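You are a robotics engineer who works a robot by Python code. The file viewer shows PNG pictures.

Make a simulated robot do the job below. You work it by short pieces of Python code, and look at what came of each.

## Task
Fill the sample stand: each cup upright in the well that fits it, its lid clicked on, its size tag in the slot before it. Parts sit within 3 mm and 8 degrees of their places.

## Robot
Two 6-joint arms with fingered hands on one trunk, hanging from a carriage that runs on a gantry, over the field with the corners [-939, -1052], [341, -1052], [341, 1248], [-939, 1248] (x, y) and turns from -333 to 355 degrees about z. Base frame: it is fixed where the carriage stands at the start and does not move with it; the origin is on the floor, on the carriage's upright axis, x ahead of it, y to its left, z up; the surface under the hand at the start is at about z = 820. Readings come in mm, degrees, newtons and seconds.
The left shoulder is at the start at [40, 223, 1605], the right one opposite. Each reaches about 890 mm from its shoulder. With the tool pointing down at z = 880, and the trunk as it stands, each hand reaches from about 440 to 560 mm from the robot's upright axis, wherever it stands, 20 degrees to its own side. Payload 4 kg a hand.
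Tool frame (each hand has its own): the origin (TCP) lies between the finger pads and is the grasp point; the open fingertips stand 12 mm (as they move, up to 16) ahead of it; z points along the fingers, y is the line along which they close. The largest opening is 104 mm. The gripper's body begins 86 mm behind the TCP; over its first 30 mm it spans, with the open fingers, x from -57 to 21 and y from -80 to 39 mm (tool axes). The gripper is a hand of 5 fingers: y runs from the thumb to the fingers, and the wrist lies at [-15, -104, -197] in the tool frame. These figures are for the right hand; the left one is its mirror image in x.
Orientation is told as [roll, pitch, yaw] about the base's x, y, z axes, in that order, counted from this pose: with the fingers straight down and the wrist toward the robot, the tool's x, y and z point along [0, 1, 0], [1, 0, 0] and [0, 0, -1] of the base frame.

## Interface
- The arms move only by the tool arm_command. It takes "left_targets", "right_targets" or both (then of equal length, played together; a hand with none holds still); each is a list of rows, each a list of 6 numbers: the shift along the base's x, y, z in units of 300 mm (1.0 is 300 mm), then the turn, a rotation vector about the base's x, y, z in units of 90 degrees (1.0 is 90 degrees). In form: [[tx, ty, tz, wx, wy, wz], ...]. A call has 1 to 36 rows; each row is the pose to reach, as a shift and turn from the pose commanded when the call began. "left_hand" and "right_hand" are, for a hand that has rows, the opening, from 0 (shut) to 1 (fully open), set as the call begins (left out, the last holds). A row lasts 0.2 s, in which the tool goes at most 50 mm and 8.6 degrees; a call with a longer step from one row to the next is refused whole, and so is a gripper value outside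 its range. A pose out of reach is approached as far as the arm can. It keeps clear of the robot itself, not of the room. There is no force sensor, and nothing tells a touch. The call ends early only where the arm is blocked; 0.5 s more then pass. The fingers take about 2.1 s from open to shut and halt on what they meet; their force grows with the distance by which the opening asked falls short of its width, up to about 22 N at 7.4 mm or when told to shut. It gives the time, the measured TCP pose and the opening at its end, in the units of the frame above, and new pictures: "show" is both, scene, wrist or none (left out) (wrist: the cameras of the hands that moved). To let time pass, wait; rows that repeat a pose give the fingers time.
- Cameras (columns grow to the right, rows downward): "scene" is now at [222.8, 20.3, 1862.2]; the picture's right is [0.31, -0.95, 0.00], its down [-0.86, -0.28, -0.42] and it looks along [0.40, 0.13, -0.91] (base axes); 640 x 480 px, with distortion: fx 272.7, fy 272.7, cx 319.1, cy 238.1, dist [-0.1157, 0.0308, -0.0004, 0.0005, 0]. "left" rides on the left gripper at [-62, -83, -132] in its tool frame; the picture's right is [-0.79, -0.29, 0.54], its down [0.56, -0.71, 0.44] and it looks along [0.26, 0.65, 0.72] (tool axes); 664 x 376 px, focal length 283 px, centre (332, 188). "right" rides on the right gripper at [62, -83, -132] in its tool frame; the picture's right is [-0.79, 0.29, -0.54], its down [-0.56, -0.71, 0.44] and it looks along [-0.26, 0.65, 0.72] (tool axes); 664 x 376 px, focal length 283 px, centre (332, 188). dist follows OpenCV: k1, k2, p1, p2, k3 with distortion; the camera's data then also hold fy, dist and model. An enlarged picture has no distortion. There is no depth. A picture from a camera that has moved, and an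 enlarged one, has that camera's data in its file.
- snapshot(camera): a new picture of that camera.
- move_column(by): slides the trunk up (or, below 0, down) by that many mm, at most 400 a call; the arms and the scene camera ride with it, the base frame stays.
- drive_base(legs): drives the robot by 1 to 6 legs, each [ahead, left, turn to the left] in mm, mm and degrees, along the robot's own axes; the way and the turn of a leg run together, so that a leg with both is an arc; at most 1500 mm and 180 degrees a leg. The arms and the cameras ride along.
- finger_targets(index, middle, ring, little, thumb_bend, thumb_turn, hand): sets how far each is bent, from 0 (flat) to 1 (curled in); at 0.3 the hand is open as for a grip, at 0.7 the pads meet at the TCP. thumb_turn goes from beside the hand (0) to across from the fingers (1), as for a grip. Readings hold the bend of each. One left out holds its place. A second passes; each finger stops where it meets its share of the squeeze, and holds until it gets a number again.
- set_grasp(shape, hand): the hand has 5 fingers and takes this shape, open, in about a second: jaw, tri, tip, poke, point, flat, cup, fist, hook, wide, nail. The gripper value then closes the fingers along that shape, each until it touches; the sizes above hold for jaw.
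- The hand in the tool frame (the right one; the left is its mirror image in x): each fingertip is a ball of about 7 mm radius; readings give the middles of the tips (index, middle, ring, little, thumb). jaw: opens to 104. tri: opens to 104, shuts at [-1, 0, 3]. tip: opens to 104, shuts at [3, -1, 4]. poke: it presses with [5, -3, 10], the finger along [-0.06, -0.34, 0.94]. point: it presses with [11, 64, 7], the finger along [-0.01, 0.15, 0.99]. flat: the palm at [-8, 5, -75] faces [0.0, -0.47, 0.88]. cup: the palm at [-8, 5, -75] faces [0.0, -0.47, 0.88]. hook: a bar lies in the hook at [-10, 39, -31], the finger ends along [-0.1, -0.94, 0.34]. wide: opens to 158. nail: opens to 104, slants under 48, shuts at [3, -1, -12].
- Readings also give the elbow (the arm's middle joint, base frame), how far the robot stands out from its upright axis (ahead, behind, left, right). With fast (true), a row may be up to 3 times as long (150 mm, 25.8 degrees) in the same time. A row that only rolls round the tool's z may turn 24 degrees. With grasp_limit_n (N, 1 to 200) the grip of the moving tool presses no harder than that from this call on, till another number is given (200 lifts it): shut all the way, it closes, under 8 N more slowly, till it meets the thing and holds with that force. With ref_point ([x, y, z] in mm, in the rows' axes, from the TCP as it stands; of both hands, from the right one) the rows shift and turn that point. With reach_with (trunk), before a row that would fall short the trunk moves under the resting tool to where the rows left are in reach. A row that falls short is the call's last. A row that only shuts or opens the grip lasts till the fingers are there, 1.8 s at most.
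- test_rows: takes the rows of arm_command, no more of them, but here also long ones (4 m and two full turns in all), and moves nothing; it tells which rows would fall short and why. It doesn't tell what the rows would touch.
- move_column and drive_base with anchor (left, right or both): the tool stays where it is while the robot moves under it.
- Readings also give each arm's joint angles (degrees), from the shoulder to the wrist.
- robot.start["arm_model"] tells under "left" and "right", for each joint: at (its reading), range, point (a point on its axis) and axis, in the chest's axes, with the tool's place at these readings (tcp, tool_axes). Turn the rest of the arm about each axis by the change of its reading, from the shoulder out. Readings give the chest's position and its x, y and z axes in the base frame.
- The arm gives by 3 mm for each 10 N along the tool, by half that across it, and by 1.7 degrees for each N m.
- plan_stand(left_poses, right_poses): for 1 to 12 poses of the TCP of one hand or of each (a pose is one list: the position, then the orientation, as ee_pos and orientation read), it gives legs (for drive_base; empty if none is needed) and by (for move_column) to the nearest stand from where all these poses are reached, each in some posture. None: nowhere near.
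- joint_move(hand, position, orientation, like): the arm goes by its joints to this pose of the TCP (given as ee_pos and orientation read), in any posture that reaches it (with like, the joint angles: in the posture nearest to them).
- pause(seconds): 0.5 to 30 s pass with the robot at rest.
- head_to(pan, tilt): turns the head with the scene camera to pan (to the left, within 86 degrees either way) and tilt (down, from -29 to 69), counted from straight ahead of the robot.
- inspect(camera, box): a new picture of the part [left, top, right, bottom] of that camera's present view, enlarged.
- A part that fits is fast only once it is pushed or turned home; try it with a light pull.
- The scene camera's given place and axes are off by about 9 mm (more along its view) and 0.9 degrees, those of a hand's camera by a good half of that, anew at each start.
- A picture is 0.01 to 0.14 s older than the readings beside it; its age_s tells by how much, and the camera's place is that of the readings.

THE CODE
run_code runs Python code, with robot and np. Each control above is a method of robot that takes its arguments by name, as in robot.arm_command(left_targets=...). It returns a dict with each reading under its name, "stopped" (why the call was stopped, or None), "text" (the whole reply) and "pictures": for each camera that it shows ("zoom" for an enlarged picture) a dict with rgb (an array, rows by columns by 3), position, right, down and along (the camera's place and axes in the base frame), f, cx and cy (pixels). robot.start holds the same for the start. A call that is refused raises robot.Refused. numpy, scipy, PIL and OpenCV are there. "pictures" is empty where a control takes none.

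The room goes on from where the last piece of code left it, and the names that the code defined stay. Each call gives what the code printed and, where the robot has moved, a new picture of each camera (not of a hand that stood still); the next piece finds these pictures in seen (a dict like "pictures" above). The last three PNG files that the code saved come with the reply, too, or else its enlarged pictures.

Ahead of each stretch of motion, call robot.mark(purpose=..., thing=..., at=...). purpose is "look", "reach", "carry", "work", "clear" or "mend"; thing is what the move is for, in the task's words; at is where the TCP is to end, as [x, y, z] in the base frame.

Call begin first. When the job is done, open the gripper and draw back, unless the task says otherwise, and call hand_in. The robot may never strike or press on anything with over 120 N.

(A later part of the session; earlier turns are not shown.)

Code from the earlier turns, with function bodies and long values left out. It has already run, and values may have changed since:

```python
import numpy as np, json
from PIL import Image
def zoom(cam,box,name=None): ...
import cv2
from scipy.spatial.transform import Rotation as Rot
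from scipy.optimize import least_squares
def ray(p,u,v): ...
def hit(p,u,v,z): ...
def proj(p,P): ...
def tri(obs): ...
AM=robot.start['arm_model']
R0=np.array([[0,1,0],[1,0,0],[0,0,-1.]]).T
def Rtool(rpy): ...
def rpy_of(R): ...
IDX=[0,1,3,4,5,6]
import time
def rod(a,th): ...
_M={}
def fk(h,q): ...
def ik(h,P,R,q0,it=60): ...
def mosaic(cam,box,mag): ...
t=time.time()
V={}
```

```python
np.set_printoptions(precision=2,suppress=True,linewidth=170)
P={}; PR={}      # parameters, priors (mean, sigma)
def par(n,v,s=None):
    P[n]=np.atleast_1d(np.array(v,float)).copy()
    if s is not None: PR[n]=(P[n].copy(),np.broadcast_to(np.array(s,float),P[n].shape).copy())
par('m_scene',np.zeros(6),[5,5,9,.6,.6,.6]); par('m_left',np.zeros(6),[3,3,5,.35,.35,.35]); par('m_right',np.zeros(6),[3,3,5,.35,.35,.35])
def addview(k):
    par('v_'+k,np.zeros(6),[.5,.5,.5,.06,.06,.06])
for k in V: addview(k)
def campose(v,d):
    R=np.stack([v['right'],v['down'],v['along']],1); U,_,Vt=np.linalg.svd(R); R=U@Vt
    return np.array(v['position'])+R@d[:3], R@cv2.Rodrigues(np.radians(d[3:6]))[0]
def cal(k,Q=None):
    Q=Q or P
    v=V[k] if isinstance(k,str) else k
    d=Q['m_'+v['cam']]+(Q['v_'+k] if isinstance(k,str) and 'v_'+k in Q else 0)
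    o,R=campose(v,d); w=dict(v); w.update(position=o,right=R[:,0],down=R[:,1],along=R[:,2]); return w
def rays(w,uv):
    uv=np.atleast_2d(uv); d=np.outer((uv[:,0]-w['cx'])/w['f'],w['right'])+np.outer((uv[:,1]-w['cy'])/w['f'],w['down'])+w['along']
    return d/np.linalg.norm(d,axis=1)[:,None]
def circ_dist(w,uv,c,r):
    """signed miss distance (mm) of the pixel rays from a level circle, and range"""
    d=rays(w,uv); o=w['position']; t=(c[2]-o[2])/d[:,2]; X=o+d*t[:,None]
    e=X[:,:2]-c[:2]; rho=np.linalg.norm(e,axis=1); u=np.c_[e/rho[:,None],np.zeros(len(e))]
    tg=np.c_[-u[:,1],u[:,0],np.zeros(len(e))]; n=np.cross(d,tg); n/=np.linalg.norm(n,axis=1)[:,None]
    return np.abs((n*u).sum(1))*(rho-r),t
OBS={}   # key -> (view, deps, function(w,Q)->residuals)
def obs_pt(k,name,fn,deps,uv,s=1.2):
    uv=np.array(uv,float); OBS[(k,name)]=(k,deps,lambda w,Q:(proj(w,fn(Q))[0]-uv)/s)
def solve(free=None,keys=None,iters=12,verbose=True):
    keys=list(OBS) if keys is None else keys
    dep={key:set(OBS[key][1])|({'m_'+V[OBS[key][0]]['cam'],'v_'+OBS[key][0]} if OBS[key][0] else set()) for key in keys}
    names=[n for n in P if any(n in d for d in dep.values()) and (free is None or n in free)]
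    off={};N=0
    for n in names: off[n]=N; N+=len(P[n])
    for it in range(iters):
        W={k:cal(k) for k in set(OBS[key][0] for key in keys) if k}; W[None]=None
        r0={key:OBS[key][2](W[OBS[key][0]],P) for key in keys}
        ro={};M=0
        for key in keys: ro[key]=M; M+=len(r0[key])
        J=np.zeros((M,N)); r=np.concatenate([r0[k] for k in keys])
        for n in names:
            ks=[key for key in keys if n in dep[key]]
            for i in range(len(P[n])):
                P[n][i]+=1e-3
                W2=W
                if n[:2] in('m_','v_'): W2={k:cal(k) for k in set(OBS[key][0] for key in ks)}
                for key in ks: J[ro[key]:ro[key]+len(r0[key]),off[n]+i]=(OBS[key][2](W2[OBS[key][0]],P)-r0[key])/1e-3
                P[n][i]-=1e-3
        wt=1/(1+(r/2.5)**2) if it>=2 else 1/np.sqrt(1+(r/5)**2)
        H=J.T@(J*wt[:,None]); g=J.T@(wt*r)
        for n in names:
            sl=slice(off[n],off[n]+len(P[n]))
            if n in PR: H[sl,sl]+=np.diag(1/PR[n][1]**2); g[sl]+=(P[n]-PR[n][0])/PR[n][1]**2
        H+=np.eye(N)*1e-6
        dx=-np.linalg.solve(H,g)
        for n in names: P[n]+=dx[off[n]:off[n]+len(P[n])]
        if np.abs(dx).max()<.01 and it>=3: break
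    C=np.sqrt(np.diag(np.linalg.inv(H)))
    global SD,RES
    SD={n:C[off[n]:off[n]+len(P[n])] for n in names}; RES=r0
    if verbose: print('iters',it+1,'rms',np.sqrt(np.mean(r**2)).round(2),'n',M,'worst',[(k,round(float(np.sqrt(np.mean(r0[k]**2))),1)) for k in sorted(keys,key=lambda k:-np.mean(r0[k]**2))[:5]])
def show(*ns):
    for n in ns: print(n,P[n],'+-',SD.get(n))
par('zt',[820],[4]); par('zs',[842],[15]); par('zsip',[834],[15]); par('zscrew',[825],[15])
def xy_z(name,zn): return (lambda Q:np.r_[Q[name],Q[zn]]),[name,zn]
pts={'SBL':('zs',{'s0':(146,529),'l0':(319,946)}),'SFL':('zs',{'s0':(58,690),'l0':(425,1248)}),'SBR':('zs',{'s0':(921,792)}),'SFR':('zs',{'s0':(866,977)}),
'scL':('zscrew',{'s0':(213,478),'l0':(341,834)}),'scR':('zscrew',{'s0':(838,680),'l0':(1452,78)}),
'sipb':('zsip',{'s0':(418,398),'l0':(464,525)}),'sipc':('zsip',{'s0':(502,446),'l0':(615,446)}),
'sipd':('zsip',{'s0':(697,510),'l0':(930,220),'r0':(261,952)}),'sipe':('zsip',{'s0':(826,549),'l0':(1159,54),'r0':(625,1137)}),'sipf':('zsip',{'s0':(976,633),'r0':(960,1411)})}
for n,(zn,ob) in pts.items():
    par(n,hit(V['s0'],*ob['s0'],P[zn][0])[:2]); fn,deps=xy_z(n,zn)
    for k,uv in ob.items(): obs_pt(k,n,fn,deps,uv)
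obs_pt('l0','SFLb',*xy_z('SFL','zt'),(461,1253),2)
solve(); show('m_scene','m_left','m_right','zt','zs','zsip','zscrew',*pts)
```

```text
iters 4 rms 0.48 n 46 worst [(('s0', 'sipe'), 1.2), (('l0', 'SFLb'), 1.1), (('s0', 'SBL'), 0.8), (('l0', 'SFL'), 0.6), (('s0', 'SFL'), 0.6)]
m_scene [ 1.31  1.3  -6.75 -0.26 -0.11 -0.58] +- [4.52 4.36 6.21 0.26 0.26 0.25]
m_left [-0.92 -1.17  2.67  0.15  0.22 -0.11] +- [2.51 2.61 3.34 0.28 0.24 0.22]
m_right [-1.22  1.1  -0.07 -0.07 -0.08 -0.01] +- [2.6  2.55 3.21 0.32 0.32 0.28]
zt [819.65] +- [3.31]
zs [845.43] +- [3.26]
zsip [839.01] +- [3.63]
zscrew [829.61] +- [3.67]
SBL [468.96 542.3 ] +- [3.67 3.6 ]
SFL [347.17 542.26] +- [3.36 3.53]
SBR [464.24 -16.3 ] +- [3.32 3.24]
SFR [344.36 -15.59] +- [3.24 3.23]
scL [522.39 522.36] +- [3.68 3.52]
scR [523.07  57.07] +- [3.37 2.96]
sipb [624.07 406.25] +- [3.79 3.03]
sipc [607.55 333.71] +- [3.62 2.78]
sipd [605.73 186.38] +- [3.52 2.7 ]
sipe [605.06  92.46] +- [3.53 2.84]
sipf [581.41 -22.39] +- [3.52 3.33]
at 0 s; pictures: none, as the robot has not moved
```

```python
def smooth(v):
    if '_sm' not in v: v['_sm']=cv2.GaussianBlur(v['rgb'].astype(np.float32),(0,0),1.0)
    return v['_sm']
def find_edges(k,curve,tang,out,srch,tube=0,pol=None,minstr=2.5):
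    """curve: Nx3 points, tang: Nx3, out: Nx3 outward dirs. returns pixels of strongest edge, strength"""
    w=cal(k); im=smooth(V[k] if isinstance(k,str) else k)
    p=proj(w,curve); t=proj(w,curve+tang*.1)-p; t/=np.linalg.norm(t,axis=1)[:,None]
    n=np.c_[-t[:,1],t[:,0]]; n*=np.sign(((proj(w,curve+out*.1)-p)*n).sum(1))[:,None]
    sc=w['f']/((curve-w['position'])@w['along']); p=p+n*(tube*sc)[:,None]
    S=max(3,srch*np.median(sc)); s=np.arange(-S-1,S+1.01,.5)
    prof=0
    for dt in(-1.5,0,1.5):
        q=p[:,None]+n[:,None]*s[None,:,None]+t[:,None]*dt
        prof=prof+cv2.remap(im,q[...,0].astype(np.float32),q[...,1].astype(np.float32),cv2.INTER_LINEAR,borderMode=cv2.BORDER_REPLICATE)/3
    g=prof[:,2:]-prof[:,:-2]; s=s[1:-1]
    G=np.linalg.norm(g,axis=2)/np.sqrt(3) if pol is None else (g@np.array(pol,float)).clip(0)
    i=np.argmax(G*np.exp(-.5*(s/(1.2*S))**2),1); ok=(i>0)&(i<len(s)-1); i=i.clip(1,len(s)-2); a=np.arange(len(i))
    y0,y1,y2=G[a,i-1],G[a,i],G[a,i+1]; dd=np.clip(.5*(y0-y2)/np.minimum(y0-2*y1+y2,-1e-6),-1,1)
    e=p+n*(s[i]+dd*.5)[:,None]; H,W=im.shape[:2]
    ok&=(y1>minstr)&(e[:,0]>4)&(e[:,0]<W-5)&(e[:,1]>4)&(e[:,1]<H-5)
    return e,ok
CIR={}  # name -> (fn(Q)->(c,r), deps, tube, pol, side)
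def circ_pts(c,r,ang): 
    u=np.c_[np.cos(ang),np.sin(ang),0*ang]; return c+r*u,np.c_[-u[:,1],u[:,0],0*ang],u
EDG={}
def obs_circ(k,name,srch=2.5,arc=None,n=72,mask=None):
    fn,deps,tube,pol,side=CIR[name]; c,r=fn(P); w=cal(k)
    ang=np.radians(np.arange(0,360,360/n)); X,T,U=circ_pts(c,r,ang)
    vd=X-w['position']; vd/=np.linalg.norm(vd,axis=1)[:,None]; f=(U*vd).sum(1)   # >0 : far side
    keep=np.ones(n,bool)
    if side is not None: keep&=(f>side[0])&(f<side[1])
    if arc is not None: keep&=((np.degrees(ang)-arc[0])%360<=(arc[1]-arc[0]))
    keep&=((X-w['position'])@w['along']>20)
    OBS.pop((k,name),None); EDG.pop((k,name),None)
    if keep.sum()<4: return 0
    e,ok=find_edges(k,X[keep],T[keep],U[keep],srch,tube,pol)
    if mask is not None: ok&=mask(e)
    e=e[ok]
    if len(e)<5: return 0
    EDG[(k,name)]=e
    def res(w,Q):
        c,r=fn(Q); d,t=circ_dist(w,e,c,r); return (d-tube)/np.hypot(.8*t/w['f'],.2)
    OBS[(k,name)]=(k,deps,res); return len(e)
def overlay(k,names=None,fname=None,box=None,scale=1,extra=(),pts=True):
    w=cal(k); im=(V[k] if isinstance(k,str) else k)['rgb']
    if box is None: box=[0,0,im.shape[1],im.shape[0]]
    box=[int(max(0,box[0])),int(max(0,box[1])),int(min(im.shape[1],box[2])),int(min(im.shape[0],box[3]))]
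    im=cv2.resize(im[box[1]:box[3],box[0]:box[2]],None,fx=scale,fy=scale,interpolation=cv2.INTER_CUBIC if scale>=1 else cv2.INTER_AREA).copy()
    T=lambda q:(((q-box[:2]+.5)*scale-.5)*16).round().astype(np.int32)
    for n in (names if names is not None else [n for kk,n in EDG if kk==k]):
        if n in CIR:
            c,r=CIR[n][0](P); cv2.polylines(im,[T(proj(w,circ_pts(c,r+CIR[n][2],np.linspace(0,6.2832,73))[0]))],False,(0,255,255),1,cv2.LINE_AA,4)
        if pts and isinstance(k,str):
            for q in EDG.get((k,n),[]): cv2.circle(im,tuple(int(a) for a in T(q)),20,(255,0,0),-1,cv2.LINE_AA,4)
    for X in extra:
        X=np.atleast_2d(X); q=T(proj(w,X))
        if len(X)==1: cv2.circle(im,tuple(int(a) for a in q[0]),48,(255,255,0),1,cv2.LINE_AA,4)
        else: cv2.polylines(im,[q],False,(255,255,0),1,cv2.LINE_AA,4)
    if fname: Image.fromarray(im).save(fname)
    return im
SZ=[65,100,150,200,250,350]
ws=cal('s0'); DARK=[-1/3]*3; BRIGHT=[1/3]*3
def init_c(u,v,du,z):
    c=hit(ws,u,v,z); return c[:2],np.linalg.norm(hit(ws,u+du,v,z)-hit(ws,u-du,v,z))/2
for s,(u,v,du) in zip(SZ,[(162,603,30),(266,639,34.5),(384,679,38.5),(515,724,43),(659,773,47.5),(819,828,52)]):
    c,r=init_c(u,v,du,P['zs'][0]); par(f'W{s}',c); par(f'Wr{s}',r)
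    CIR[f'well{s}']=((lambda Q,s=s:(np.r_[Q[f'W{s}'],Q['zs']],Q[f'Wr{s}'][0])),[f'W{s}',f'Wr{s}','zs'],0,BRIGHT,None)
par('lh1',6,5); par('lh2',15,5); par('ldr',10,5); par('ldr2',3.5,3)
for s,(u,v,du) in {150:(231,346,49.5),250:(385,384,58),100:(494,477,44),350:(650,501,65.5),65:(804,543,39.5),200:(941,613,57)}.items():
    c,r=init_c(u,v,du,P['zt'][0]+7); par(f'L{s}',c); par(f'Lr{s}',r); par(f'Lz{s}',0,1e-2)
    z0=lambda Q,s=s:Q['zt']+Q[f'Lz{s}']; dp=[f'L{s}',f'Lr{s}',f'Lz{s}','zt']
    CIR[f'lidtop{s}']=((lambda Q,s=s,z0=z0:(np.r_[Q[f'L{s}'],z0(Q)+Q['lh1']],Q[f'Lr{s}'][0])),dp+['lh1'],0,DARK,None)
    CIR[f'lidbot{s}']=((lambda Q,s=s,z0=z0:(np.r_[Q[f'L{s}'],z0(Q)],Q[f'Lr{s}'][0])),dp,0,DARK,(-1,-.35))
    CIR[f'dome{s}']=((lambda Q,s=s,z0=z0:(np.r_[Q[f'L{s}'],z0(Q)+Q['lh2']],Q[f'Lr{s}'][0]-Q['ldr'][0])),dp+['lh2','ldr'],0,DARK,None)
    CIR[f'domein{s}']=((lambda Q,s=s,z0=z0:(np.r_[Q[f'L{s}'],z0(Q)+Q['lh2']],Q[f'Lr{s}'][0]-Q['ldr'][0]-Q['ldr2'][0])),dp+['lh2','ldr','ldr2'],0,BRIGHT,(.1,1))
    print('lid',s,c,r)
wl,wr=cal('l0'),cal('r0')
for s,ob in {200:[(ws,431,140),(wl,215,342)],350:[(ws,561,205),(wl,395,189)],65:[(ws,689,325),(wl,659,137),(wr,455,479)],250:[(ws,840,343),(wr,834,645)]}.items(): print(s,tri(ob))
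print([ (P[f'W{s}'],P[f'Wr{s}']) for s in SZ])
allw=[f'well{s}' for s in SZ]
for it,sr in enumerate([4,2]):
    for k in['s0','l0']:
        for n in allw: obs_circ(k,n,sr)
    solve()
show('zs',*[f'W{s}' for s in SZ],*[f'Wr{s}' for s in SZ])
overlay('l0',allw+[f'{a}{s}' for s in SZ for a in('lidtop','dome')],'o1.png',scale=.6);
```

```text
lid 150 [623.88 559.53] 36.678218502488036
lid 250 [631.33 438.42] 42.519436739679115
lid 100 [587.96 334.25] 31.40896660679073
lid 350 [606.02 222.3 ] 46.461992568254104
lid 65 [610.48 109.  ] 27.702440326746945
lid 200 [591.48   3.96] 39.22118103591612
200 (array([801.39, 462.11, 892.71]), [0.1, 0.1])
350 (array([768.35, 343.57, 911.06]), [0.5, 0.5])
65 (array([727.37, 234.71, 868.06]), [0.5, 0.6, 0.6])
250 (array([738.55, 126.57, 885.89]), [1.0, 1.0])
[(array([423.77, 505.83]), array([20.27])), (array([423.15, 428.06]), array([23.09])), (array([422.99, 341.86]), array([25.5])), (array([422.45, 248.13]), array([28.15])), (array([422.15, 147.74]), array([30.71])), (array([421.49,  39.04]), array([33.15]))]
iters 4 rms 0.23 n 838 worst [(('s0', 'sipe'), 1.2), (('s0', 'SBL'), 1.1), (('l0', 'SFLb'), 1.0), (('l0', 'SFL'), 0.7), (('l0', 'SBL'), 0.5)]
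iters 4 rms 0.23 n 838 worst [(('s0', 'sipe'), 1.2), (('s0', 'SBL'), 1.1), (('l0', 'SFLb'), 1.0), (('l0', 'SFL'), 0.7), (('l0', 'SBL'), 0.5)]
zs [846.08] +- [2.99]
W65 [423.15 505.23] +- [3.1  3.01]
W100 [422.77 427.06] +- [2.97 2.68]
W150 [422.34 340.89] +- [2.88 2.43]
W200 [421.93 247.19] +- [2.82 2.33]
W250 [421.47 146.5 ] +- [2.81 2.41]
W350 [421.02  38.28] +- [2.87 2.71]
Wr65 [20.55] +- [0.15]
Wr100 [23.37] +- [0.16]
Wr150 [25.87] +- [0.18]
Wr200 [28.36] +- [0.19]
Wr250 [30.91] +- [0.21]
Wr350 [33.34] +- [0.24]
at 0 s; pictures: o1.png
```

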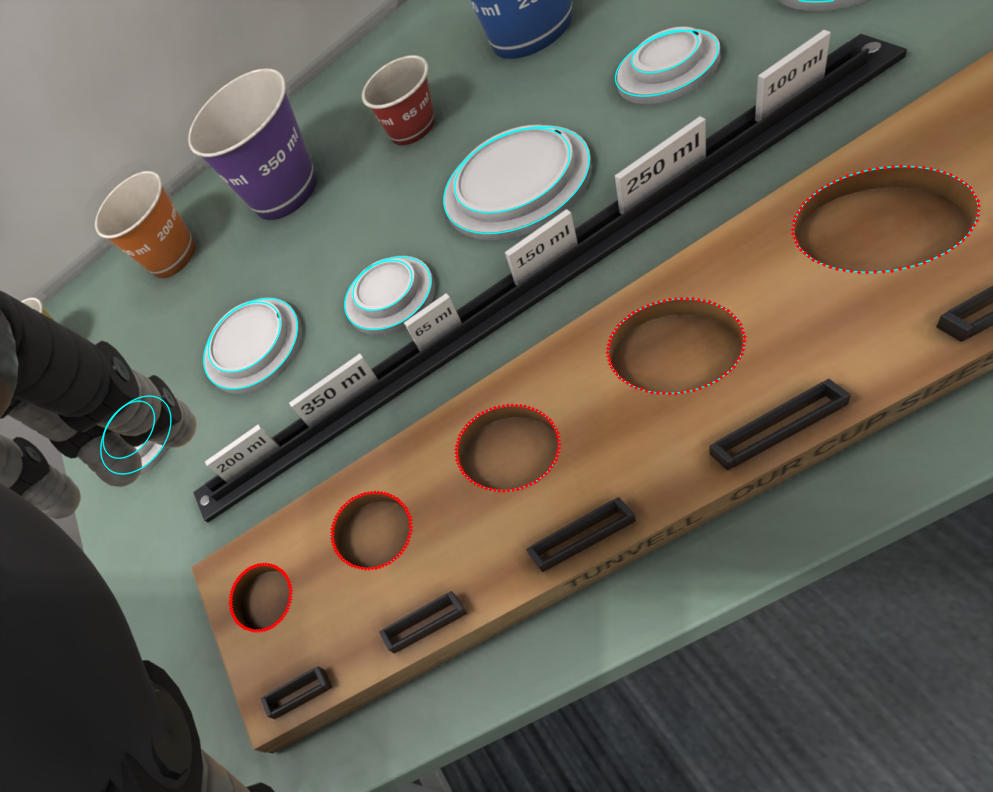

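```python
lidviews={'s0':SZ,'l0':[250,100,350,65],'r0':[350,65,200]}
for it,sr in enumerate([2.5,1.5,1.2]):
    for k,ss in lidviews.items():
        for s in ss:
            for a in(['lidtop','dome','lidbot'] if it==0 else ['lidtop','dome','lidbot','domein']): obs_circ(k,f'{a}{s}',sr,n=48)
    solve()
show('zt','zs','lh1','lh2','ldr','ldr2',*[f'L{s}' for s in SZ],*[f'Lr{s}' for s in SZ])
ws,wl,wr=cal('s0'),cal('l0'),cal('r0'); zt=P['zt'][0]
ini={200:(801,462,73,37.5),350:(768,343.5,91,45),65:(727,234.7,48,25),250:(738,126.5,80,41)}
c=hit(ws,247,105,zt+56); ini[100]=(c[0],c[1],56,29.5)
c=hit(wr,1134,860,zt+65); ini[150]=(c[0],c[1],65,33.5)
c=hit(ws,840,343,zt+81); ini[250]=(c[0],c[1],81,41)
print(ini, tri([(ws,840,343),(wr,834,645)]))
for i,s in enumerate(SZ):
    x,y,h,r=ini[s]; par(f'C{s}',[x,y]); par(f'Ch{s}',h,10); par(f'Cr{s}',r-1,5); par(f'Cb{s}',P[f'Wr{s}'][0]-4,4); par(f'Cz{s}',0,1e-2)
    dp=[f'C{s}',f'Cz{s}','zt']
    CIR[f'rim{s}']=((lambda Q,s=s:(np.r_[Q[f'C{s}'],Q['zt']+Q[f'Cz{s}']+Q[f'Ch{s}']],Q[f'Cr{s}'][0])),dp+[f'Ch{s}',f'Cr{s}'],1.3,DARK,None)
    CIR[f'base{s}']=((lambda Q,s=s:(np.r_[Q[f'C{s}'],Q['zt']+Q[f'Cz{s}']],Q[f'Cb{s}'][0])),dp+[f'Cb{s}'],0,None,(-1,-.25))
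cn=[f'{a}{s}' for s in SZ for a in('rim','base')]
overlay('r0',cn+[f'{a}{s}' for s in SZ for a in('lidtop','dome','lidbot','domein')],'o1.png',scale=.6);
overlay('s0',cn,'o2.png',box=[150,40,950,450]);
```

```text
iters 6 rms 0.89 n 2069 worst [(('s0', 'lidbot250'), 5.0), (('s0', 'lidbot100'), 4.5), (('l0', 'lidbot100'), 4.3), (('r0', 'dome65'), 1.9), (('s0', 'dome150'), 1.7)]
iters 5 rms 0.48 n 2316 worst [(('l0', 'lidbot100'), 2.0), (('s0', 'dome150'), 1.6), (('s0', 'sipe'), 1.4), (('l0', 'dome100'), 1.2), (('s0', 'SBL'), 1.1)]
iters 5 rms 0.44 n 2313 worst [(('s0', 'dome150'), 1.6), (('s0', 'sipe'), 1.4), (('s0', 'SBL'), 1.1), (('l0', 'SFLb'), 1.1), (('l0', 'lidtop350'), 1.0)]
zt [819.88] +- [2.94]
zs [846.63] +- [2.83]
lh1 [7.67] +- [0.15]
lh2 [17.08] +- [0.18]
ldr [9.15] +- [0.07]
ldr2 [3.57] +- [0.05]
L65 [608.61 107.25] +- [2.92 2.38]
L100 [586.22 332.45] +- [2.91 2.34]
L150 [621.58 558.04] +- [3.31 3.17]
L200 [590.8    2.06] +- [2.93 2.66]
L250 [629.61 436.69] +- [3.15 2.69]
L350 [604.72 220.76] +- [2.91 2.26]
Lr65 [27.69] +- [0.18]
Lr100 [31.7] +- [0.21]
Lr150 [35.73] +- [0.24]
Lr200 [39.21] +- [0.26]
Lr250 [42.73] +- [0.28]
Lr350 [46.69] +- [0.3]
{200: (801, 462, 73, 37.5), 350: (768, 343.5, 91, 45), 65: (727, 234.7, 48, 25), 250: (np.float64(730.3344891710253), np.float64(122.09098220383785), 81, 41), 100: (np.float64(794.6830580471566), np.float64(613.0154176848175), 56, 29.5), 150: (np.float64(731.3881752652824), np.float64(13.710698959561228), 65, 33.5)} (array([738.79, 125.07, 883.93]), [1.3, 1.3])
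at 0 s; pictures: o1.png, o2.png
```

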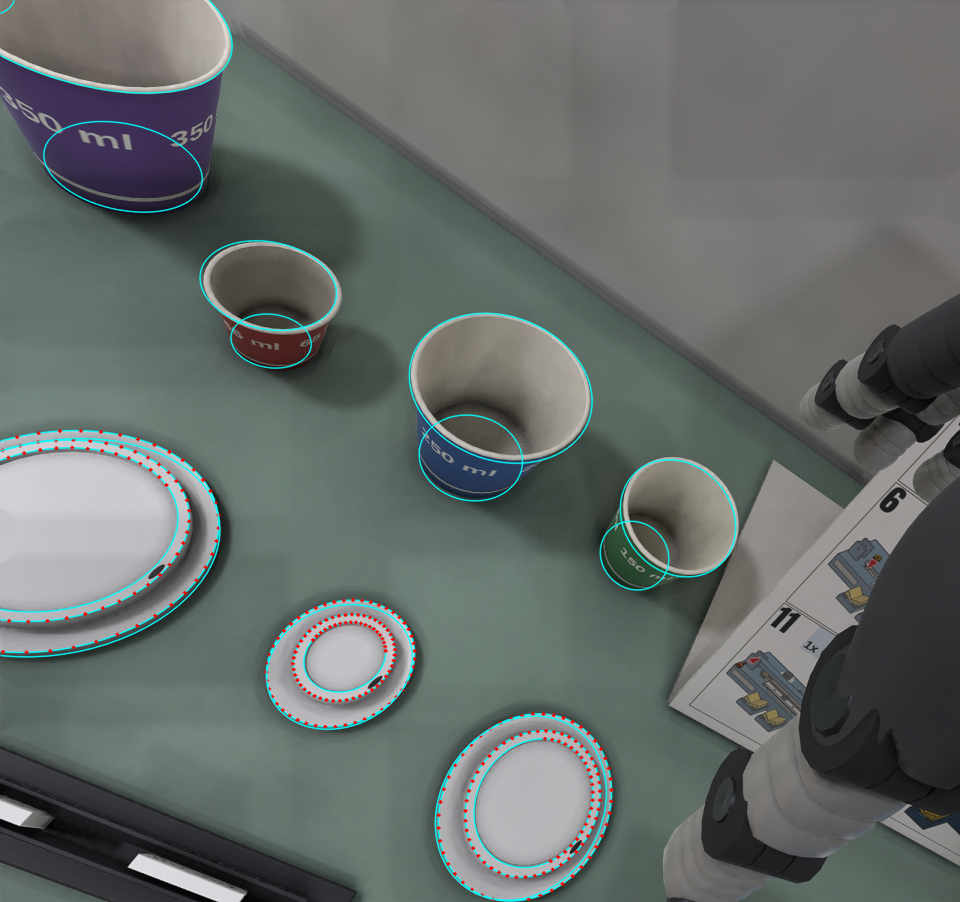

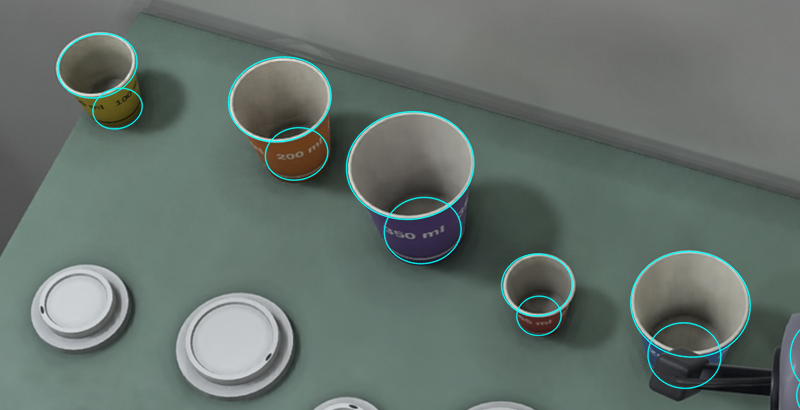

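```python
cupviews={'s0':[100,200,350,65,250],'l0':[200,350,65],'r0':[350,65,250,150]}
for s in SZ: P[f'Cb{s}'][0]=P[f'Wr{s}'][0]-3
for it,sr in enumerate([2.5,1.5,1.2]):
    for k,ss in cupviews.items():
        for s in ss:
            obs_circ(k,f'rim{s}',sr,n=48)
            if not(k=='s0' and s==250): obs_circ(k,f'base{s}',sr,n=48)
    obs_circ('l0','base250',sr,n=48)
    solve()
for s in SZ: print(s,'C',P[f'C{s}'],'h',P[f'Ch{s}'],SD[f'Ch{s}'],'rim r',P[f'Cr{s}']+1.3,'base r',P[f'Cb{s}'],'well r',P[f'Wr{s}'],'lid r',P[f'Lr{s}'])
# slots: outer top corners picked in l0 / s0 ; order: back-left, back-right, front-right, front-left
def crop(k,box,sc,name=None):
    return overlay(k,[],name,box,sc)
Image.fromarray(np.vstack([crop('l0',[420,960,820,1210],2.5),crop('l0',[860,800,1260,960],2.5)])).save('o1.png')
crop('l0',[1000,30,1530,380],2,'o2.png');
```

```text
iters 9 rms 0.59 n 3042 worst [(('r0', 'base65'), 2.9), (('s0', 'base200'), 2.8), (('s0', 'base350'), 2.8), (('s0', 'base100'), 2.1), (('l0', 'base65'), 1.8)]
iters 6 rms 0.5 n 3042 worst [(('r0', 'base65'), 2.3), (('s0', 'base200'), 2.1), (('s0', 'dome150'), 1.6), (('s0', 'base65'), 1.6), (('s0', 'base350'), 1.5)]
iters 6 rms 0.5 n 3045 worst [(('r0', 'base65'), 2.2), (('s0', 'base200'), 1.8), (('s0', 'base65'), 1.7), (('s0', 'dome150'), 1.6), (('l0', 'base65'), 1.5)]
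65 C [728.37 233.25] h [46.] [0.34] rim r [25.88] base r [16.92] well r [20.49] lid r [27.66]
100 C [796.39 614.77] h [54.43] [1.42] rim r [29.75] base r [20.43] well r [23.31] lid r [31.65]
150 C [727.99  14.96] h [74.35] [1.3] rim r [32.91] base r [17.45] well r [25.81] lid r [35.66]
200 C [800.08 460.69] h [73.25] [0.52] rim r [37.23] base r [25.44] well r [28.29] lid r [39.17]
250 C [733.31 123.06] h [77.51] [0.71] rim r [40.82] base r [28.09] well r [30.84] lid r [42.68]
350 C [768.12 342.44] h [91.04] [0.6] rim r [44.78] base r [30.76] well r [33.28] lid r [46.61]
at 0 s; pictures: o1.png, o2.png
```

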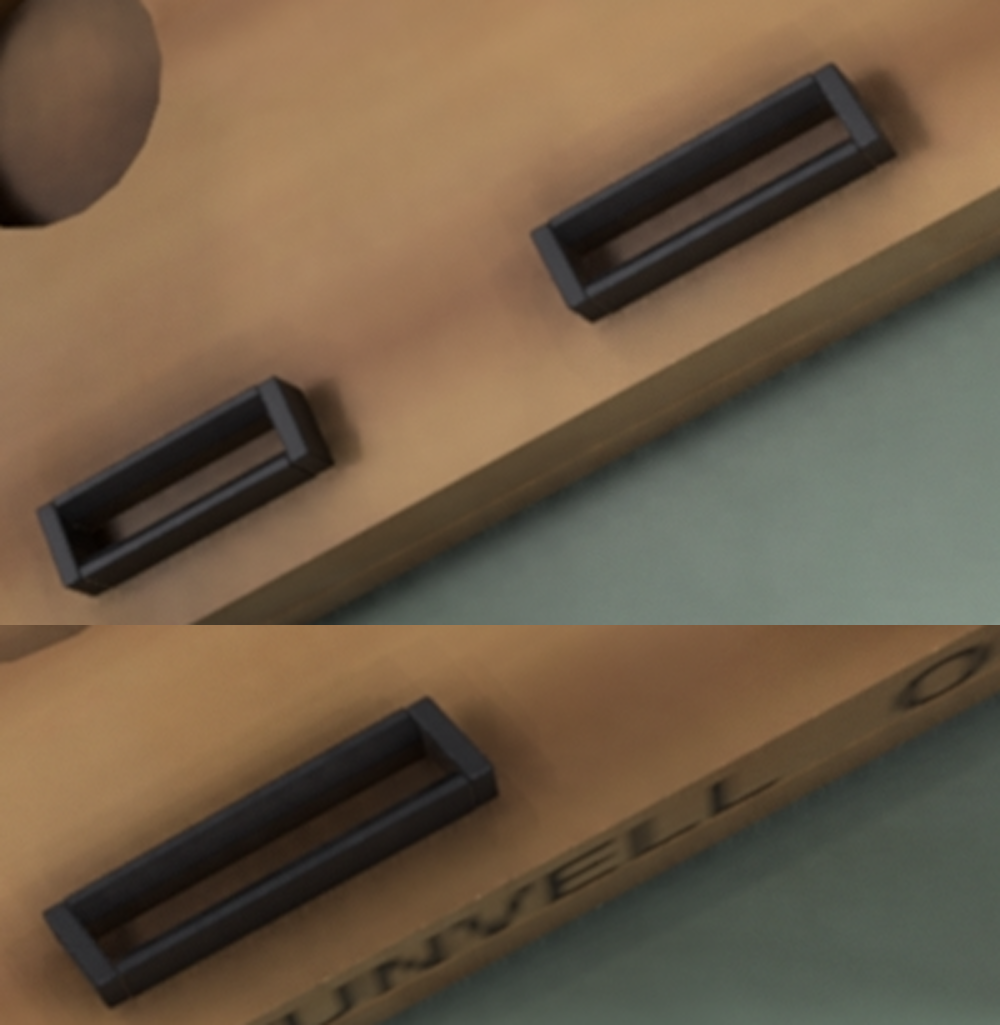

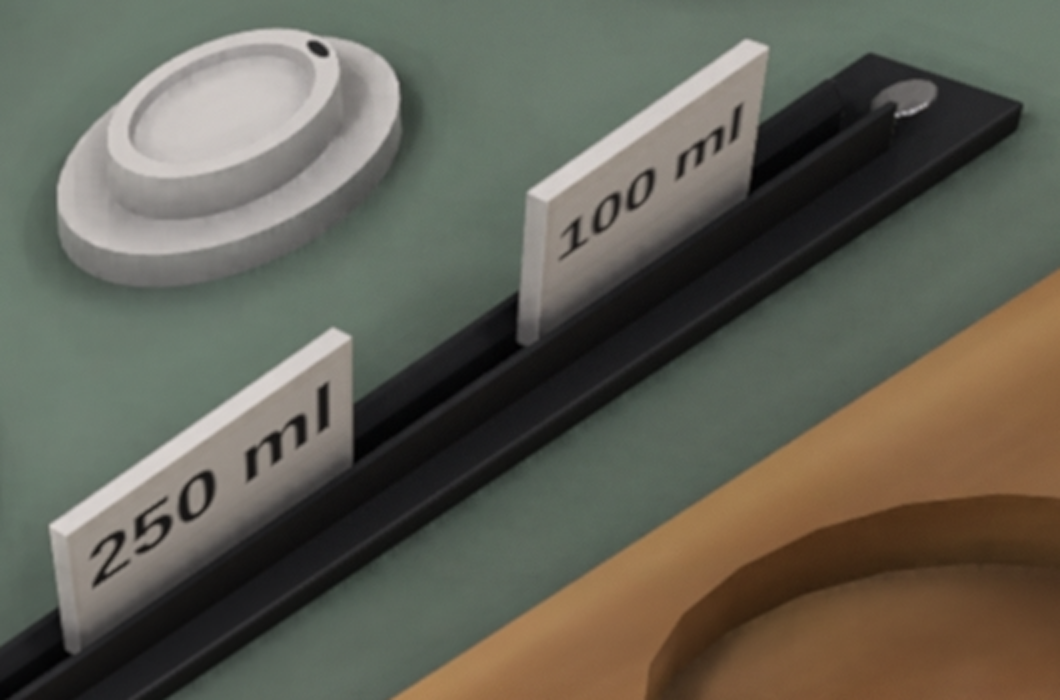

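```python
SEG={}
def obs_seg(k,name,fn,deps,out,pol,srch=1.5,n=10,trim=.12,mask=None):
    A,B=fn(P); s=np.linspace(trim,1-trim,n)[:,None]; X=A+(B-A)*s; T=np.tile((B-A)/np.linalg.norm(B-A),(n,1)); U=np.tile(np.array(out,float),(n,1))
    OBS.pop((k,name),None); EDG.pop((k,name),None); w=cal(k)
    if ((X-w['position'])@w['along']).min()<20: return 0
    e,ok=find_edges(k,X,T,U,srch,0,pol)
    if mask is not None: ok&=mask(e)
    e=e[ok]
    if len(e)<2: return 0
    EDG[(k,name)]=e
    def res(w,Q):
        A,B=fn(Q); d=rays(w,e); nn=np.cross(d,B-A); nn/=np.linalg.norm(nn,axis=1)[:,None]
        t=np.linalg.norm((A+B)/2-w['position']); return (nn@(A-w['position']))/np.hypot(.8*t/w['f'],.2)
    OBS[(k,name)]=(k,deps,res); return len(e)
def rz(a): a=np.radians(a); return np.array([[np.cos(a),-np.sin(a),0],[np.sin(a),np.cos(a),0],[0,0,1]])
ws=cal('s0'); zs=P['zs'][0]
par('Syaw',-.26,1); par('Sw',6.5,2); par('Sh',8,3)
for s,(u,v,hl) in zip(SZ,[(113,686,21),(221,723,24),(341,765,26),(477,813,28),(625,865,31),(788,924,33)]):
    par(f'S{s}',hit(ws,u,v,zs+8)[:2]); par(f'Sl{s}',hl)
def slot_c(Q,s,i,j,top): return np.r_[Q[f'S{s}'],Q['zs']+top*Q['Sh']]+rz(Q['Syaw'][0])@np.array([i*Q['Sw'][0],j*Q[f'Sl{s}'][0],0])
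def obs_slot(k,s,srch,mask=None):
    o=cal(k)['position']; dp=[f'S{s}',f'Sl{s}','zs','Sh','Sw','Syaw']
    for nm,a,b,u in [('b',(1,-1),(1,1),(1,0,0)),('f',(-1,-1),(-1,1),(-1,0,0)),('l',(-1,1),(1,1),(0,1,0)),('r',(-1,-1),(1,-1),(0,-1,0))]:
        top=0 if (o-slot_c(P,s,*a,1))@np.array(u)>0 else 1
        obs_seg(k,f'slot{s}{nm}',(lambda Q,a=a,b=b,top=top:(slot_c(Q,s,*a,top),slot_c(Q,s,*b,top))),dp,u,BRIGHT,srch,n=10 if nm in'bf' else 5,trim=.12 if nm in 'bf' else .25,mask=mask)
def slot_lines(s): return [np.array([slot_c(P,s,*a,t) for a in[(1,1),(1,-1),(-1,-1),(-1,1),(1,1)]]) for t in(0,1)]
# tags
par('Tt',2,1); par('Tz',36,10)
wl=cal('l0')
tagpx={200:((343,771),(431,709)),350:((483,674),(600,591)),65:((674,537),(743,489)),150:((842,421),(944,350)),250:((1025,291),(1167,194)),100:((1263,126),(1373,50))}
tags0={200:((230,467),(292,485)),350:((323,496),(401,518)),65:((441,533),(486,547)),150:((537,564),(595,583)),250:((634,596),(705,619)),100:((750,634),(802,651))}
for s in SZ:
    a,b=[tri([(wl,*tagpx[s][i]),(ws,*tags0[s][i])]) for i in(0,1)]; print(s,a,b)
    c=(a[0]+b[0])/2; par(f'T{s}',[c[0]-2,c[1],c[2]]); par(f'Tl{s}',np.linalg.norm(a[0]-b[0])/2); par(f'Ta{s}',[0,0],[2,3])
def tag_R(Q,s): return rz(Q[f'Ta{s}'][0])@rod(np.array([0,1.,0]),np.radians(Q[f'Ta{s}'][1]))
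def tag_c(Q,s,i,j,dn=0): return Q[f'T{s}']+tag_R(Q,s)@np.array([i*Q['Tt'][0],j*Q[f'Tl{s}'][0],-dn])
def obs_tag(k,s,srch,dn=18,mask=None):
    o=cal(k)['position']; dp=[f'T{s}',f'Tl{s}',f'Ta{s}','Tt']; rel=tag_R(P,s).T@(o-P[f'T{s}']); hl=P[f'Tl{s}'][0]
    for nm,a,b,u in [('b',(1,-1),(1,1),(1,0,0)),('f',(-1,-1),(-1,1),(-1,0,0))]:
        obs_seg(k,f'tag{s}{nm}',(lambda Q,a=a,b=b:(tag_c(Q,s,*a),tag_c(Q,s,*b))),dp,u,DARK,srch,mask=mask)
    fr=-1 if rel[0]<0 else 1
    for nm,j in[('l',1),('r',-1)]:
        i=-fr if rel[1]*j>hl else fr
        obs_seg(k,f'tag{s}{nm}',(lambda Q,i=i,j=j:(tag_c(Q,s,i,j),tag_c(Q,s,i,j,dn))),dp,(0,j,0),DARK,srch,n=6,mask=mask)
def tag_lines(s,h=34): return [np.array([tag_c(P,s,*a) for a in[(1,1),(1,-1),(-1,-1),(-1,1),(1,1)]]),np.array([tag_c(P,s,-1,1),tag_c(P,s,-1,1,h),tag_c(P,s,-1,-1,h),tag_c(P,s,-1,-1)])]
for s in SZ:
    OBS[(None,f'tie{s}')]=(None,[f'Cr{s}',f'Lr{s}',f'Cb{s}',f'Wr{s}'],lambda w,Q,s=s:np.r_[(Q[f'Lr{s}']-Q[f'Cr{s}']-3.17)/.05,(Q[f'Wr{s}']-Q[f'Cb{s}']-2.8)/.2])
P['C150'][:]=[731.4,13.7];P['Ch150'][0]=64;P['Cr150'][0]=32.5;P['Cb150'][0]=23
for it,sr in enumerate([2.5,1.5,1.]):
    for s in SZ:
        obs_slot('s0',s,sr); obs_tag('s0',s,sr); obs_tag('l0',s,sr)
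        if s<=200: obs_slot('l0',s,sr)
    obs_circ('r0','rim150',sr,n=48); obs_circ('r0','base150',sr,n=48)
    solve()
show('Syaw','Sw','Sh','Tt','zs','zt','C150','Ch150')
for s in SZ: print(s,'slot',P[f'S{s}'],2*P[f'Sl{s}'],'well',P[f'W{s}'],'tag',P[f'T{s}'],2*P[f'Tl{s}'],P[f'Ta{s}'])
overlay('l0',[],'o1.png',box=[300,300,1450,1250],scale=.9,extra=sum([slot_lines(s)+tag_lines(s) for s in SZ],[]));
```

```text
65 (array([525.12, 339.87, 860.8 ]), [0.2, 0.2]) (array([527.45, 309.03, 856.89]), [0.9, 0.9])
100 (array([524.49, 118.31, 861.39]), [0.3, 0.3]) (array([525.01,  82.37, 860.17]), [0.6, 0.6])
150 (array([525.37, 270.04, 860.03]), [0.1, 0.1]) (array([526.43, 229.1 , 857.95]), [0.6, 0.6])
200 (array([523.84, 497.48, 860.38]), [0.1, 0.1]) (array([526.4 , 452.97, 857.35]), [0.5, 0.5])
250 (array([524.74, 200.14, 861.51]), [0.2, 0.2]) (array([525.  , 150.01, 860.45]), [0.2, 0.2])
350 (array([524.97, 428.  , 858.92]), [0.1, 0.1]) (array([528.7 , 372.58, 854.87]), [0.4, 0.4])
iters 6 rms 0.49 n 3716 worst [((None, 'tie65'), 2.5), (('r0', 'base65'), 2.4), (('s0', 'base200'), 1.8), (('l0', 'slot65b'), 1.7), (('s0', 'dome150'), 1.6)]
iters 6 rms 0.5 n 3726 worst [((None, 'tie65'), 2.4), (('r0', 'base65'), 2.4), (('s0', 'base200'), 1.8), (('l0', 'slot65b'), 1.6), (('s0', 'dome150'), 1.6)]
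iters 6 rms 0.49 n 3727 worst [((None, 'tie65'), 2.4), (('r0', 'base65'), 2.4), (('s0', 'base200'), 1.8), (('l0', 'slot65b'), 1.7), (('s0', 'dome150'), 1.6)]
Syaw [-0.2] +- [0.25]
Sw [5.12] +- [0.07]
Sh [10.08] +- [0.36]
Tt [2.1] +- [0.04]
zs [846.92] +- [2.77]
zt [820.67] +- [2.88]
C150 [733.29  13.44] +- [3.26 2.72]
Ch150 [65.65] +- [0.53]
65 slot [359.33 501.54] [41.44] well [422.97 503.48] tag [523.08 325.53 861.02] [30.08] [-0.27 -0.3 ]
100 slot [359.31 423.43] [47.17] well [422.55 425.49] tag [523.42 100.62 860.77] [34.87] [-0.04  0.12]
150 slot [358.92 339.91] [47.54] well [422.09 339.55] tag [523.16 250.55 860.99] [39.98] [-0.1  -0.23]
200 slot [358.41 246.56] [52.21] well [421.64 246.1 ] tag [523.12 475.72 860.8 ] [44.47] [-0.03 -0.26]
250 slot [357.92 145.92] [57.85] well [421.14 145.69] tag [523.29 175.64 860.87] [49.85] [-0.14  0.19]
350 slot [357.27  38.01] [63.23] well [420.71  37.76] tag [522.97 400.43 861.08] [55.01] [-0.07 -0.38]
at 0 s; pictures: o1.png
```

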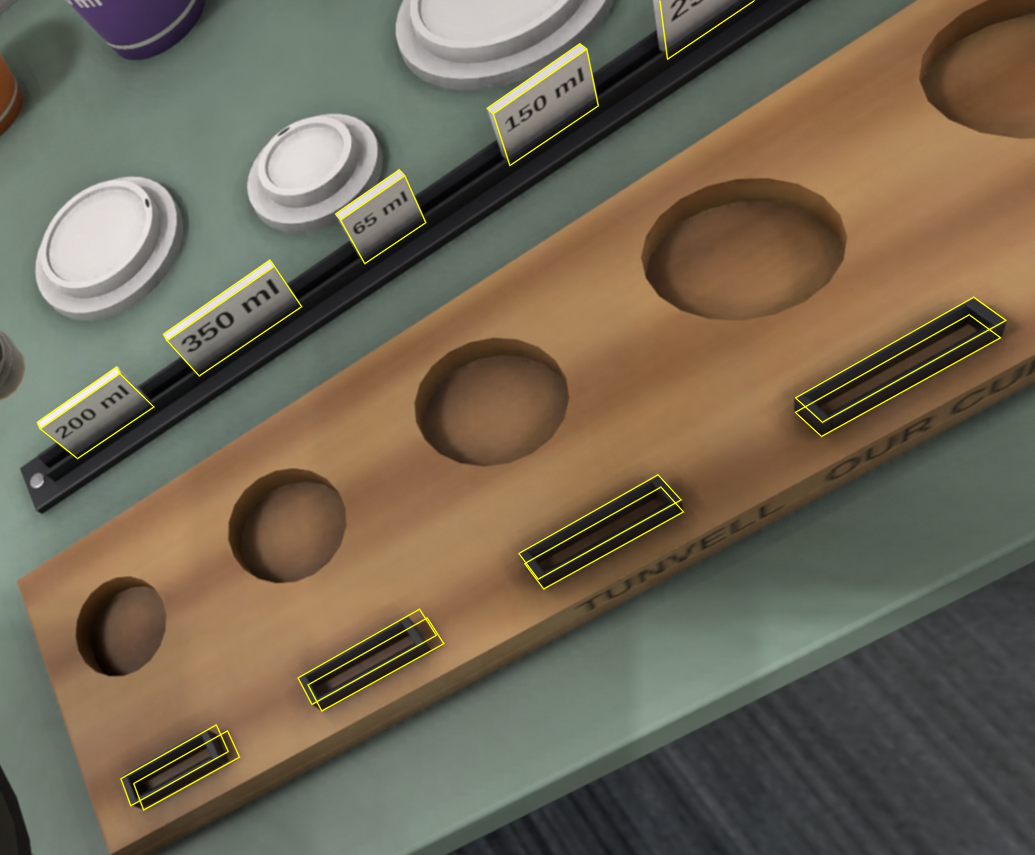

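```python
par('Sdx',63.5,3); par('Sdl',3.8,.5)
for s in SZ:
    OBS[(None,f'ties{s}')]=(None,[f'S{s}',f'W{s}',f'Sl{s}',f'Tl{s}','Sdx','Sdl','Syaw'],lambda w,Q,s=s:np.r_[(Q[f'W{s}']-Q[f'S{s}']-rz(Q['Syaw'][0])[:2,0]*Q['Sdx'])/.03,(Q[f'Sl{s}']-Q[f'Tl{s}']-Q['Sdl'])/.05])
for s in(65,100): P[f'S{s}'][1]=P[f'W{s}'][1]+.3; P[f'Sl{s}'][0]=P[f'Tl{s}'][0]+3.8
for s in SZ:
    obs_slot('s0',s,.8)
    if s<=200: obs_slot('l0',s,.8)
solve(); show('Sdx','Sdl','Sw','Sh','Syaw')
def margin(h,q):
    rg=_M[h][5]; m=np.minimum(q-rg[:,0],rg[:,1]-q); m[3]=min(q[3]-22,m[3]); return min(m[IDX].min(),abs(q[5])-12)
def reach(h,base,pos,R,q0=None):
    bx,by,hd,cz=base; B=rz(hd)
    q,e=ik(h,B.T@(np.array(pos,float)-[bx,by,cz]),B.T@R,q0 if q0 is not None else [0,20,0,90,20,-60,0],it=25)
    return (margin(h,q) if e<.5 else -e-10),q
tagposes=[(523,476,856),(523,100,856),(523,100,910),(358,504,878),(358,38,878),(358,38,915),(358,300,915)]
res=[];t=time.time()
for hd in(0,-15,-30,-45):
  for cz in(1354,1454):
    for sx in(-100,-50,0,50):
      for sy in(100,175,250,325,400):
        sh=rz(hd)@np.array([40,223,0]); b=(sx-sh[0],sy-sh[1],hd,cz); m=99
        for p in tagposes:
            m=min(m,reach('left',b,p,Rtool([0,0,0]))[0])
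            if m<-5: break
        res.append((round(m,1),np.round(b)))
res.sort(key=lambda a:-a[0]); print(time.time()-t)
for r in res[:12]: print(r)
```

```text
iters 6 rms 0.5 n 3743 worst [((None, 'tie65'), 2.5), (('r0', 'base65'), 2.4), (('l0', 'slot65b'), 2.2), (('s0', 'base200'), 1.8), (('s0', 'dome150'), 1.6)]
Sdx [63.27] +- [0.38]
Sdl [3.87] +- [0.08]
Sw [5.17] +- [0.06]
Sh [9.77] +- [0.28]
Syaw [-0.28] +- [0.21]
3.7247650623321533
(np.float64(9.6), array([-186.,  196.,  -45., 1454.]))
(np.float64(6.4), array([-246.,  152.,  -30., 1354.]))
(np.float64(5.1), array([-196.,   77.,  -30., 1454.]))
(np.float64(3.6), array([-136.,  196.,  -45., 1454.]))
(np.float64(3.2), array([-136.,  271.,  -45., 1454.]))
(np.float64(2.5), array([-186.,  271.,  -45., 1454.]))
(np.float64(1.8), array([ -96.,  -30.,  -15., 1454.]))
(np.float64(1.1), array([-146.,  -30.,  -15., 1354.]))
(np.float64(-0.3), array([-146.,   77.,  -30., 1454.]))
(np.float64(-1.9), array([-236.,  196.,  -45., 1454.]))
(np.float64(-2.2), array([ -96.,   77.,  -30., 1454.]))
(np.float64(-4.1), array([-196.,  152.,  -30., 1454.]))
at 0 s; pictures: none, as the robot has not moved
```

```python
from scipy.optimize import minimize
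def score(b,poses):
    m=99
    for p,yaws in poses:
        best=-999
        for y in yaws:
            best=max(best,reach('left',b,p,Rtool([0,0,y]))[0])
            if best>=m: break
        m=min(m,best)
    return m
tp=[(p,[0]) for p in tagposes]
for hd in(-25,-35,-45,-55):
  for cz in(1400,1480,1550):
    sh=rz(hd)@np.array([40,223,0])
    r=minimize(lambda x:-score((x[0]-sh[0],x[1]-sh[1],hd,cz),tp),[0,300],method='Nelder-Mead',options=dict(initial_simplex=[[0,300],[-40,300],[0,340]],maxfev=40))
    print('tags',hd,cz,(r.x-sh[:2]).round(),round(-r.fun,1))
```

```text
tags -25 1400 [-211.   48.] 9.7
tags -25 1480 [-157.   61.] 6.3
tags -25 1550 [-81. 110.] 0.2
tags -35 1400 [-240.  151.] 12.1
tags -35 1480 [-177.  150.] 8.4
tags -35 1550 [-187.   87.] -57.9
tags -45 1400 [-220.  272.] 10.6
tags -45 1480 [-179.  214.] 12.2
tags -45 1550 [-200.  131.] -42.8
tags -55 1400 [-184.  422.] -16.3
tags -55 1480 [-156.  309.] 12.7
tags -55 1550 [-201.  228.] -45.0
at 0 s; pictures: none, as the robot has not moved
```

```python
Y=[-30,0,-60,30]
cp=[((*P[f'C{s}'],820+P[f'Ch{s}'][0]-8),Y) for s in(100,150,200)]+[((423,504,872),Y),((421,38,915),Y),((421,38,1000),Y),((422,300,1000),Y),((422,340,890),Y)]
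lp=[((*P[f'L{s}'],836),Y) for s in(150,200)]+[((423,504,890),Y),((421,38,935),Y),((421,38,980),Y),((422,300,980),Y),((422,340,905),Y)]
for nm,ps,x0 in(('cups',cp,120),('lids',lp,30)):
  for hd in(-25,-35,-45):
    for cz in(1300,1380,1460):
        sh=rz(hd)@np.array([40,223,0])
        r=minimize(lambda x:-score((x[0]-sh[0],x[1]-sh[1],hd,cz),ps),[x0,320],method='Nelder-Mead',options=dict(initial_simplex=[[x0,320],[x0-40,320],[x0,360]],maxfev=30))
        print(nm,hd,cz,(r.x-sh[:2]).round(),round(-r.fun,1))
zz=zoom('scene',[0,100,260,480],'o1.png')
```

```text
cups -25 1300 [-45. 140.] -71.2
cups -25 1380 [16. 91.] -70.2
cups -25 1460 [126.  23.] -56.2
cups -35 1300 [-67. 235.] -37.5
cups -35 1380 [ -7. 167.] -40.1
cups -35 1460 [-12. 218.] -56.1
cups -45 1300 [-49. 305.] -20.5
cups -45 1380 [-24. 244.] 2.6
cups -45 1460 [ 25. 219.] -20.2
lids -25 1300 [-148.  147.] 9.7
lids -25 1380 [-92.  84.] 14.9
lids -25 1460 [12. 39.] 12.3
lids -35 1300 [-121.  267.] 4.1
lids -35 1380 [-106.  187.] 13.4
lids -35 1460 [-58. 137.] 16.0
lids -45 1300 [-194.  191.] -98.5
lids -45 1380 [-95. 278.] 12.3
lids -45 1460 [-54. 228.] 13.9
at 0 s; pictures: o1.png
```

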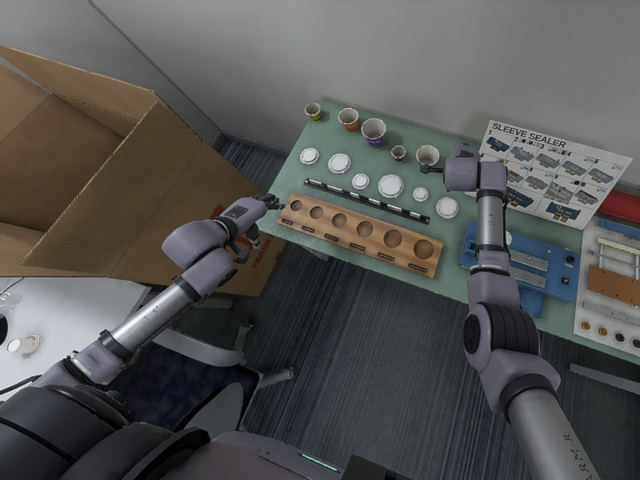

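```python
for n,(u,v,z) in dict(box_floor_corner=(262,297,0),box_top=(157,97,1000),box_top2=(157,97,1200),box_flap=(20,262,1000),box_flap2=(20,262,1200),chair_seat=(255,385,470),chair_seat2=(150,345,470),chair_arm=(245,355,650),chair_arm2=(150,335,650),desk=(150,285,740),sealer=(460,262,850),sealer2=(575,300,850),poster_top=(490,121,1000),poster_bot=(472,205,820)).items():
    print(n,hit(zz,u,v,z).round())
r=robot.plan_stand(left_poses=[[*p,0,0,0] for p in tagposes]); print(r['text'])
# well depth from the floor edge seen in l0
par('Wd',16,8)
for s in SZ: CIR[f'wfloor{s}']=((lambda Q,s=s:(np.r_[Q[f'W{s}'],Q['zs']-Q['Wd']],Q[f'Wr{s}'][0])),[f'W{s}',f'Wr{s}','zs','Wd'],0,DARK,(.35,1))
for sr in(3,1.5):
    for s in(200,250): obs_circ('l0',f'wfloor{s}',sr)
    solve()
show('Wd','zs','zt')
overlay('l0',[f'wfloor{s}' for s in SZ],'o1.png',box=[700,250,1655,850],scale=.8);
```

```text
box_floor_corner [ 63. 850.   0.]
box_top [ 614. 1082. 1000.]
box_top2 [ 524.  836. 1200.]
box_flap [  24. 1078. 1000.]
box_flap2 [  70.  833. 1200.]
chair_seat [-181.  510.  470.]
chair_seat2 [-191.  975.  470.]
chair_arm [-63. 523. 650.]
chair_arm2 [-112.  871.  650.]
desk [ 41. 907. 740.]
sealer [424. -80. 850.]
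sealer2 [ 422. -442.  850.]
poster_top [ 874.  -49. 1000.]
poster_bot [636. -76. 820.]
legs: None
by: None
iters 6 rms 0.57 n 3771 worst [(('l0', 'wfloor200'), 3.8), (('l0', 'wfloor250'), 2.8), ((None, 'tie65'), 2.5), (('r0', 'base65'), 2.4), (('l0', 'slot65b'), 2.2)]
iters 6 rms 0.5 n 3767 worst [((None, 'tie65'), 2.5), (('r0', 'base65'), 2.4), (('l0', 'slot65b'), 2.2), (('s0', 'base200'), 1.8), (('s0', 'dome150'), 1.6)]
Wd [13.86] +- [0.18]
zs [846.95] +- [2.76]
zt [820.71] +- [2.87]
at 0 s; pictures: scene, o1.png
```

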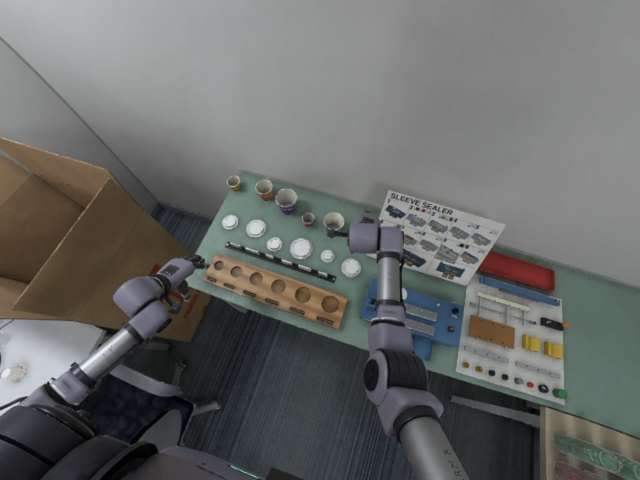

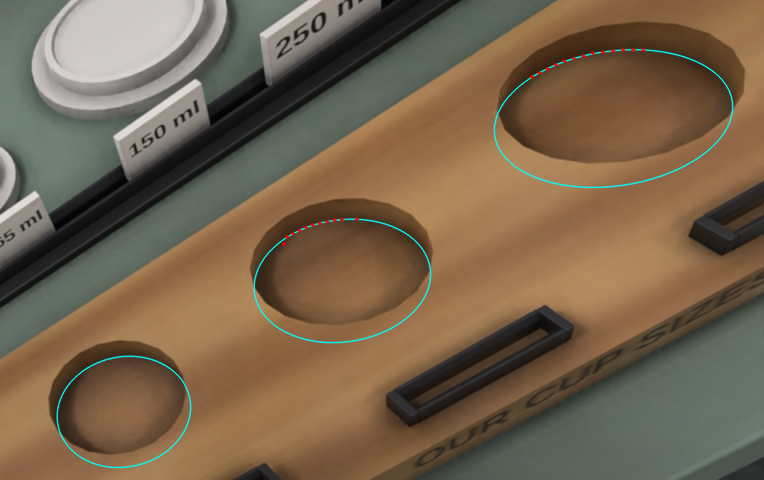

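```python
zz2=zoom('scene',[60,330,260,480],'o1.png')
def rows_from(p0,R0_,poses):
    return [list(map(float,np.r_[(np.array(p)-p0)/300,Rot.from_matrix(R@R0_.T).as_rotvec(degrees=True)/90])) for p,R in poses]
p0=np.array(robot.start['left_ee_pos']); Rs=Rtool(robot.start['left_orientation'])
b=(-179,214,-45,1480)
B=rz(b[2])
for p in tagposes:
    pr=B.T@(np.array(p)-[b[0],b[1],b[3]])+[0,0,1604.4]
    m,q=reach('left',b,p,Rtool([0,0,0]))
    el=B@fk('left',q)[2][2]+[b[0],b[1],b[3]]
    print(p,q.round(),el.round(),robot.test_rows(left_targets=rows_from(p0,Rs,[(pr,B.T@R0)]))['text'][:200])
```

```text
(523, 476, 856) [-12.  40.   0.  59.  17. -24.  48.] [ 146.  517. 1215.] every row is in reach
left fingertips at the last pose, as now bent (base frame): [[359.0, 715.0, 978.0], [345.0, 730.0, 977.0], [330.0, 745.0, 981.0], [310.0, 759.0, 998.0], [269.0, 640.0, 979.0]]
(523, 100, 856) [ 27.   7.   0.  34. -30. -38.  64.] [ 168.  244. 1191.] every row is in reach
left fingertips at the last pose, as now bent (base frame): [[625.0, 449.0, 978.0], [611.0, 464.0, 977.0], [596.0, 479.0, 981.0], [576.0, 493.0, 998.0], [534.0, 374.0, 979.0]]
(523, 100, 910) [ 22.   8.   0.  54. -23. -51.  54.] [ 151.  265. 1176.] every row is in reach
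left fingertips at the last pose, as now bent (base frame): [[625.0, 449.0, 1032.0], [611.0, 464.0, 1031.0], [596.0, 479.0, 1035.0], [576.0, 493.0, 1052.0], [534.0, 374.0, 1033.0
(358, 504, 878) [-49.  44.   0.  86. -24. -24. 104.] [  57.  630. 1294.] every row is in reach
left fingertips at the last pose, as now bent (base frame): [[223.0, 618.0, 1000.0], [209.0, 633.0, 999.0], [194.0, 648.0, 1003.0], [174.0, 662.0, 1020.0], [132.0, 543.0, 1001.0]
(358, 38, 878) [  8. -10.   0.  67. -44. -54.  64.] [  21.  248. 1148.] every row is in reach
left fingertips at the last pose, as now bent (base frame): [[552.0, 288.0, 1000.0], [538.0, 304.0, 999.0], [523.0, 319.0, 1003.0], [503.0, 333.0, 1020.0], [462.0, 213.0, 1001.0]
(358, 38, 915) [  7. -11.   0.  76. -42. -60.  58.] [  12.  248. 1148.] every row is in reach
left fingertips at the last pose, as now bent (base frame): [[552.0, 288.0, 1037.0], [538.0, 304.0, 1036.0], [523.0, 319.0, 1040.0], [503.0, 333.0, 1057.0], [462.0, 213.0, 1038.0
(358, 300, 915) [-26.  20.   0. 103. -15. -56.  63.] [  11.  506. 1175.] every row is in reach
left fingertips at the last pose, as now bent (base frame): [[367.0, 474.0, 1037.0], [353.0, 489.0, 1036.0], [338.0, 504.0, 1040.0], [318.0, 518.0, 1057.0], [276.0, 399.0, 1038.0
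at 0 s; pictures: scene, o1.png
```

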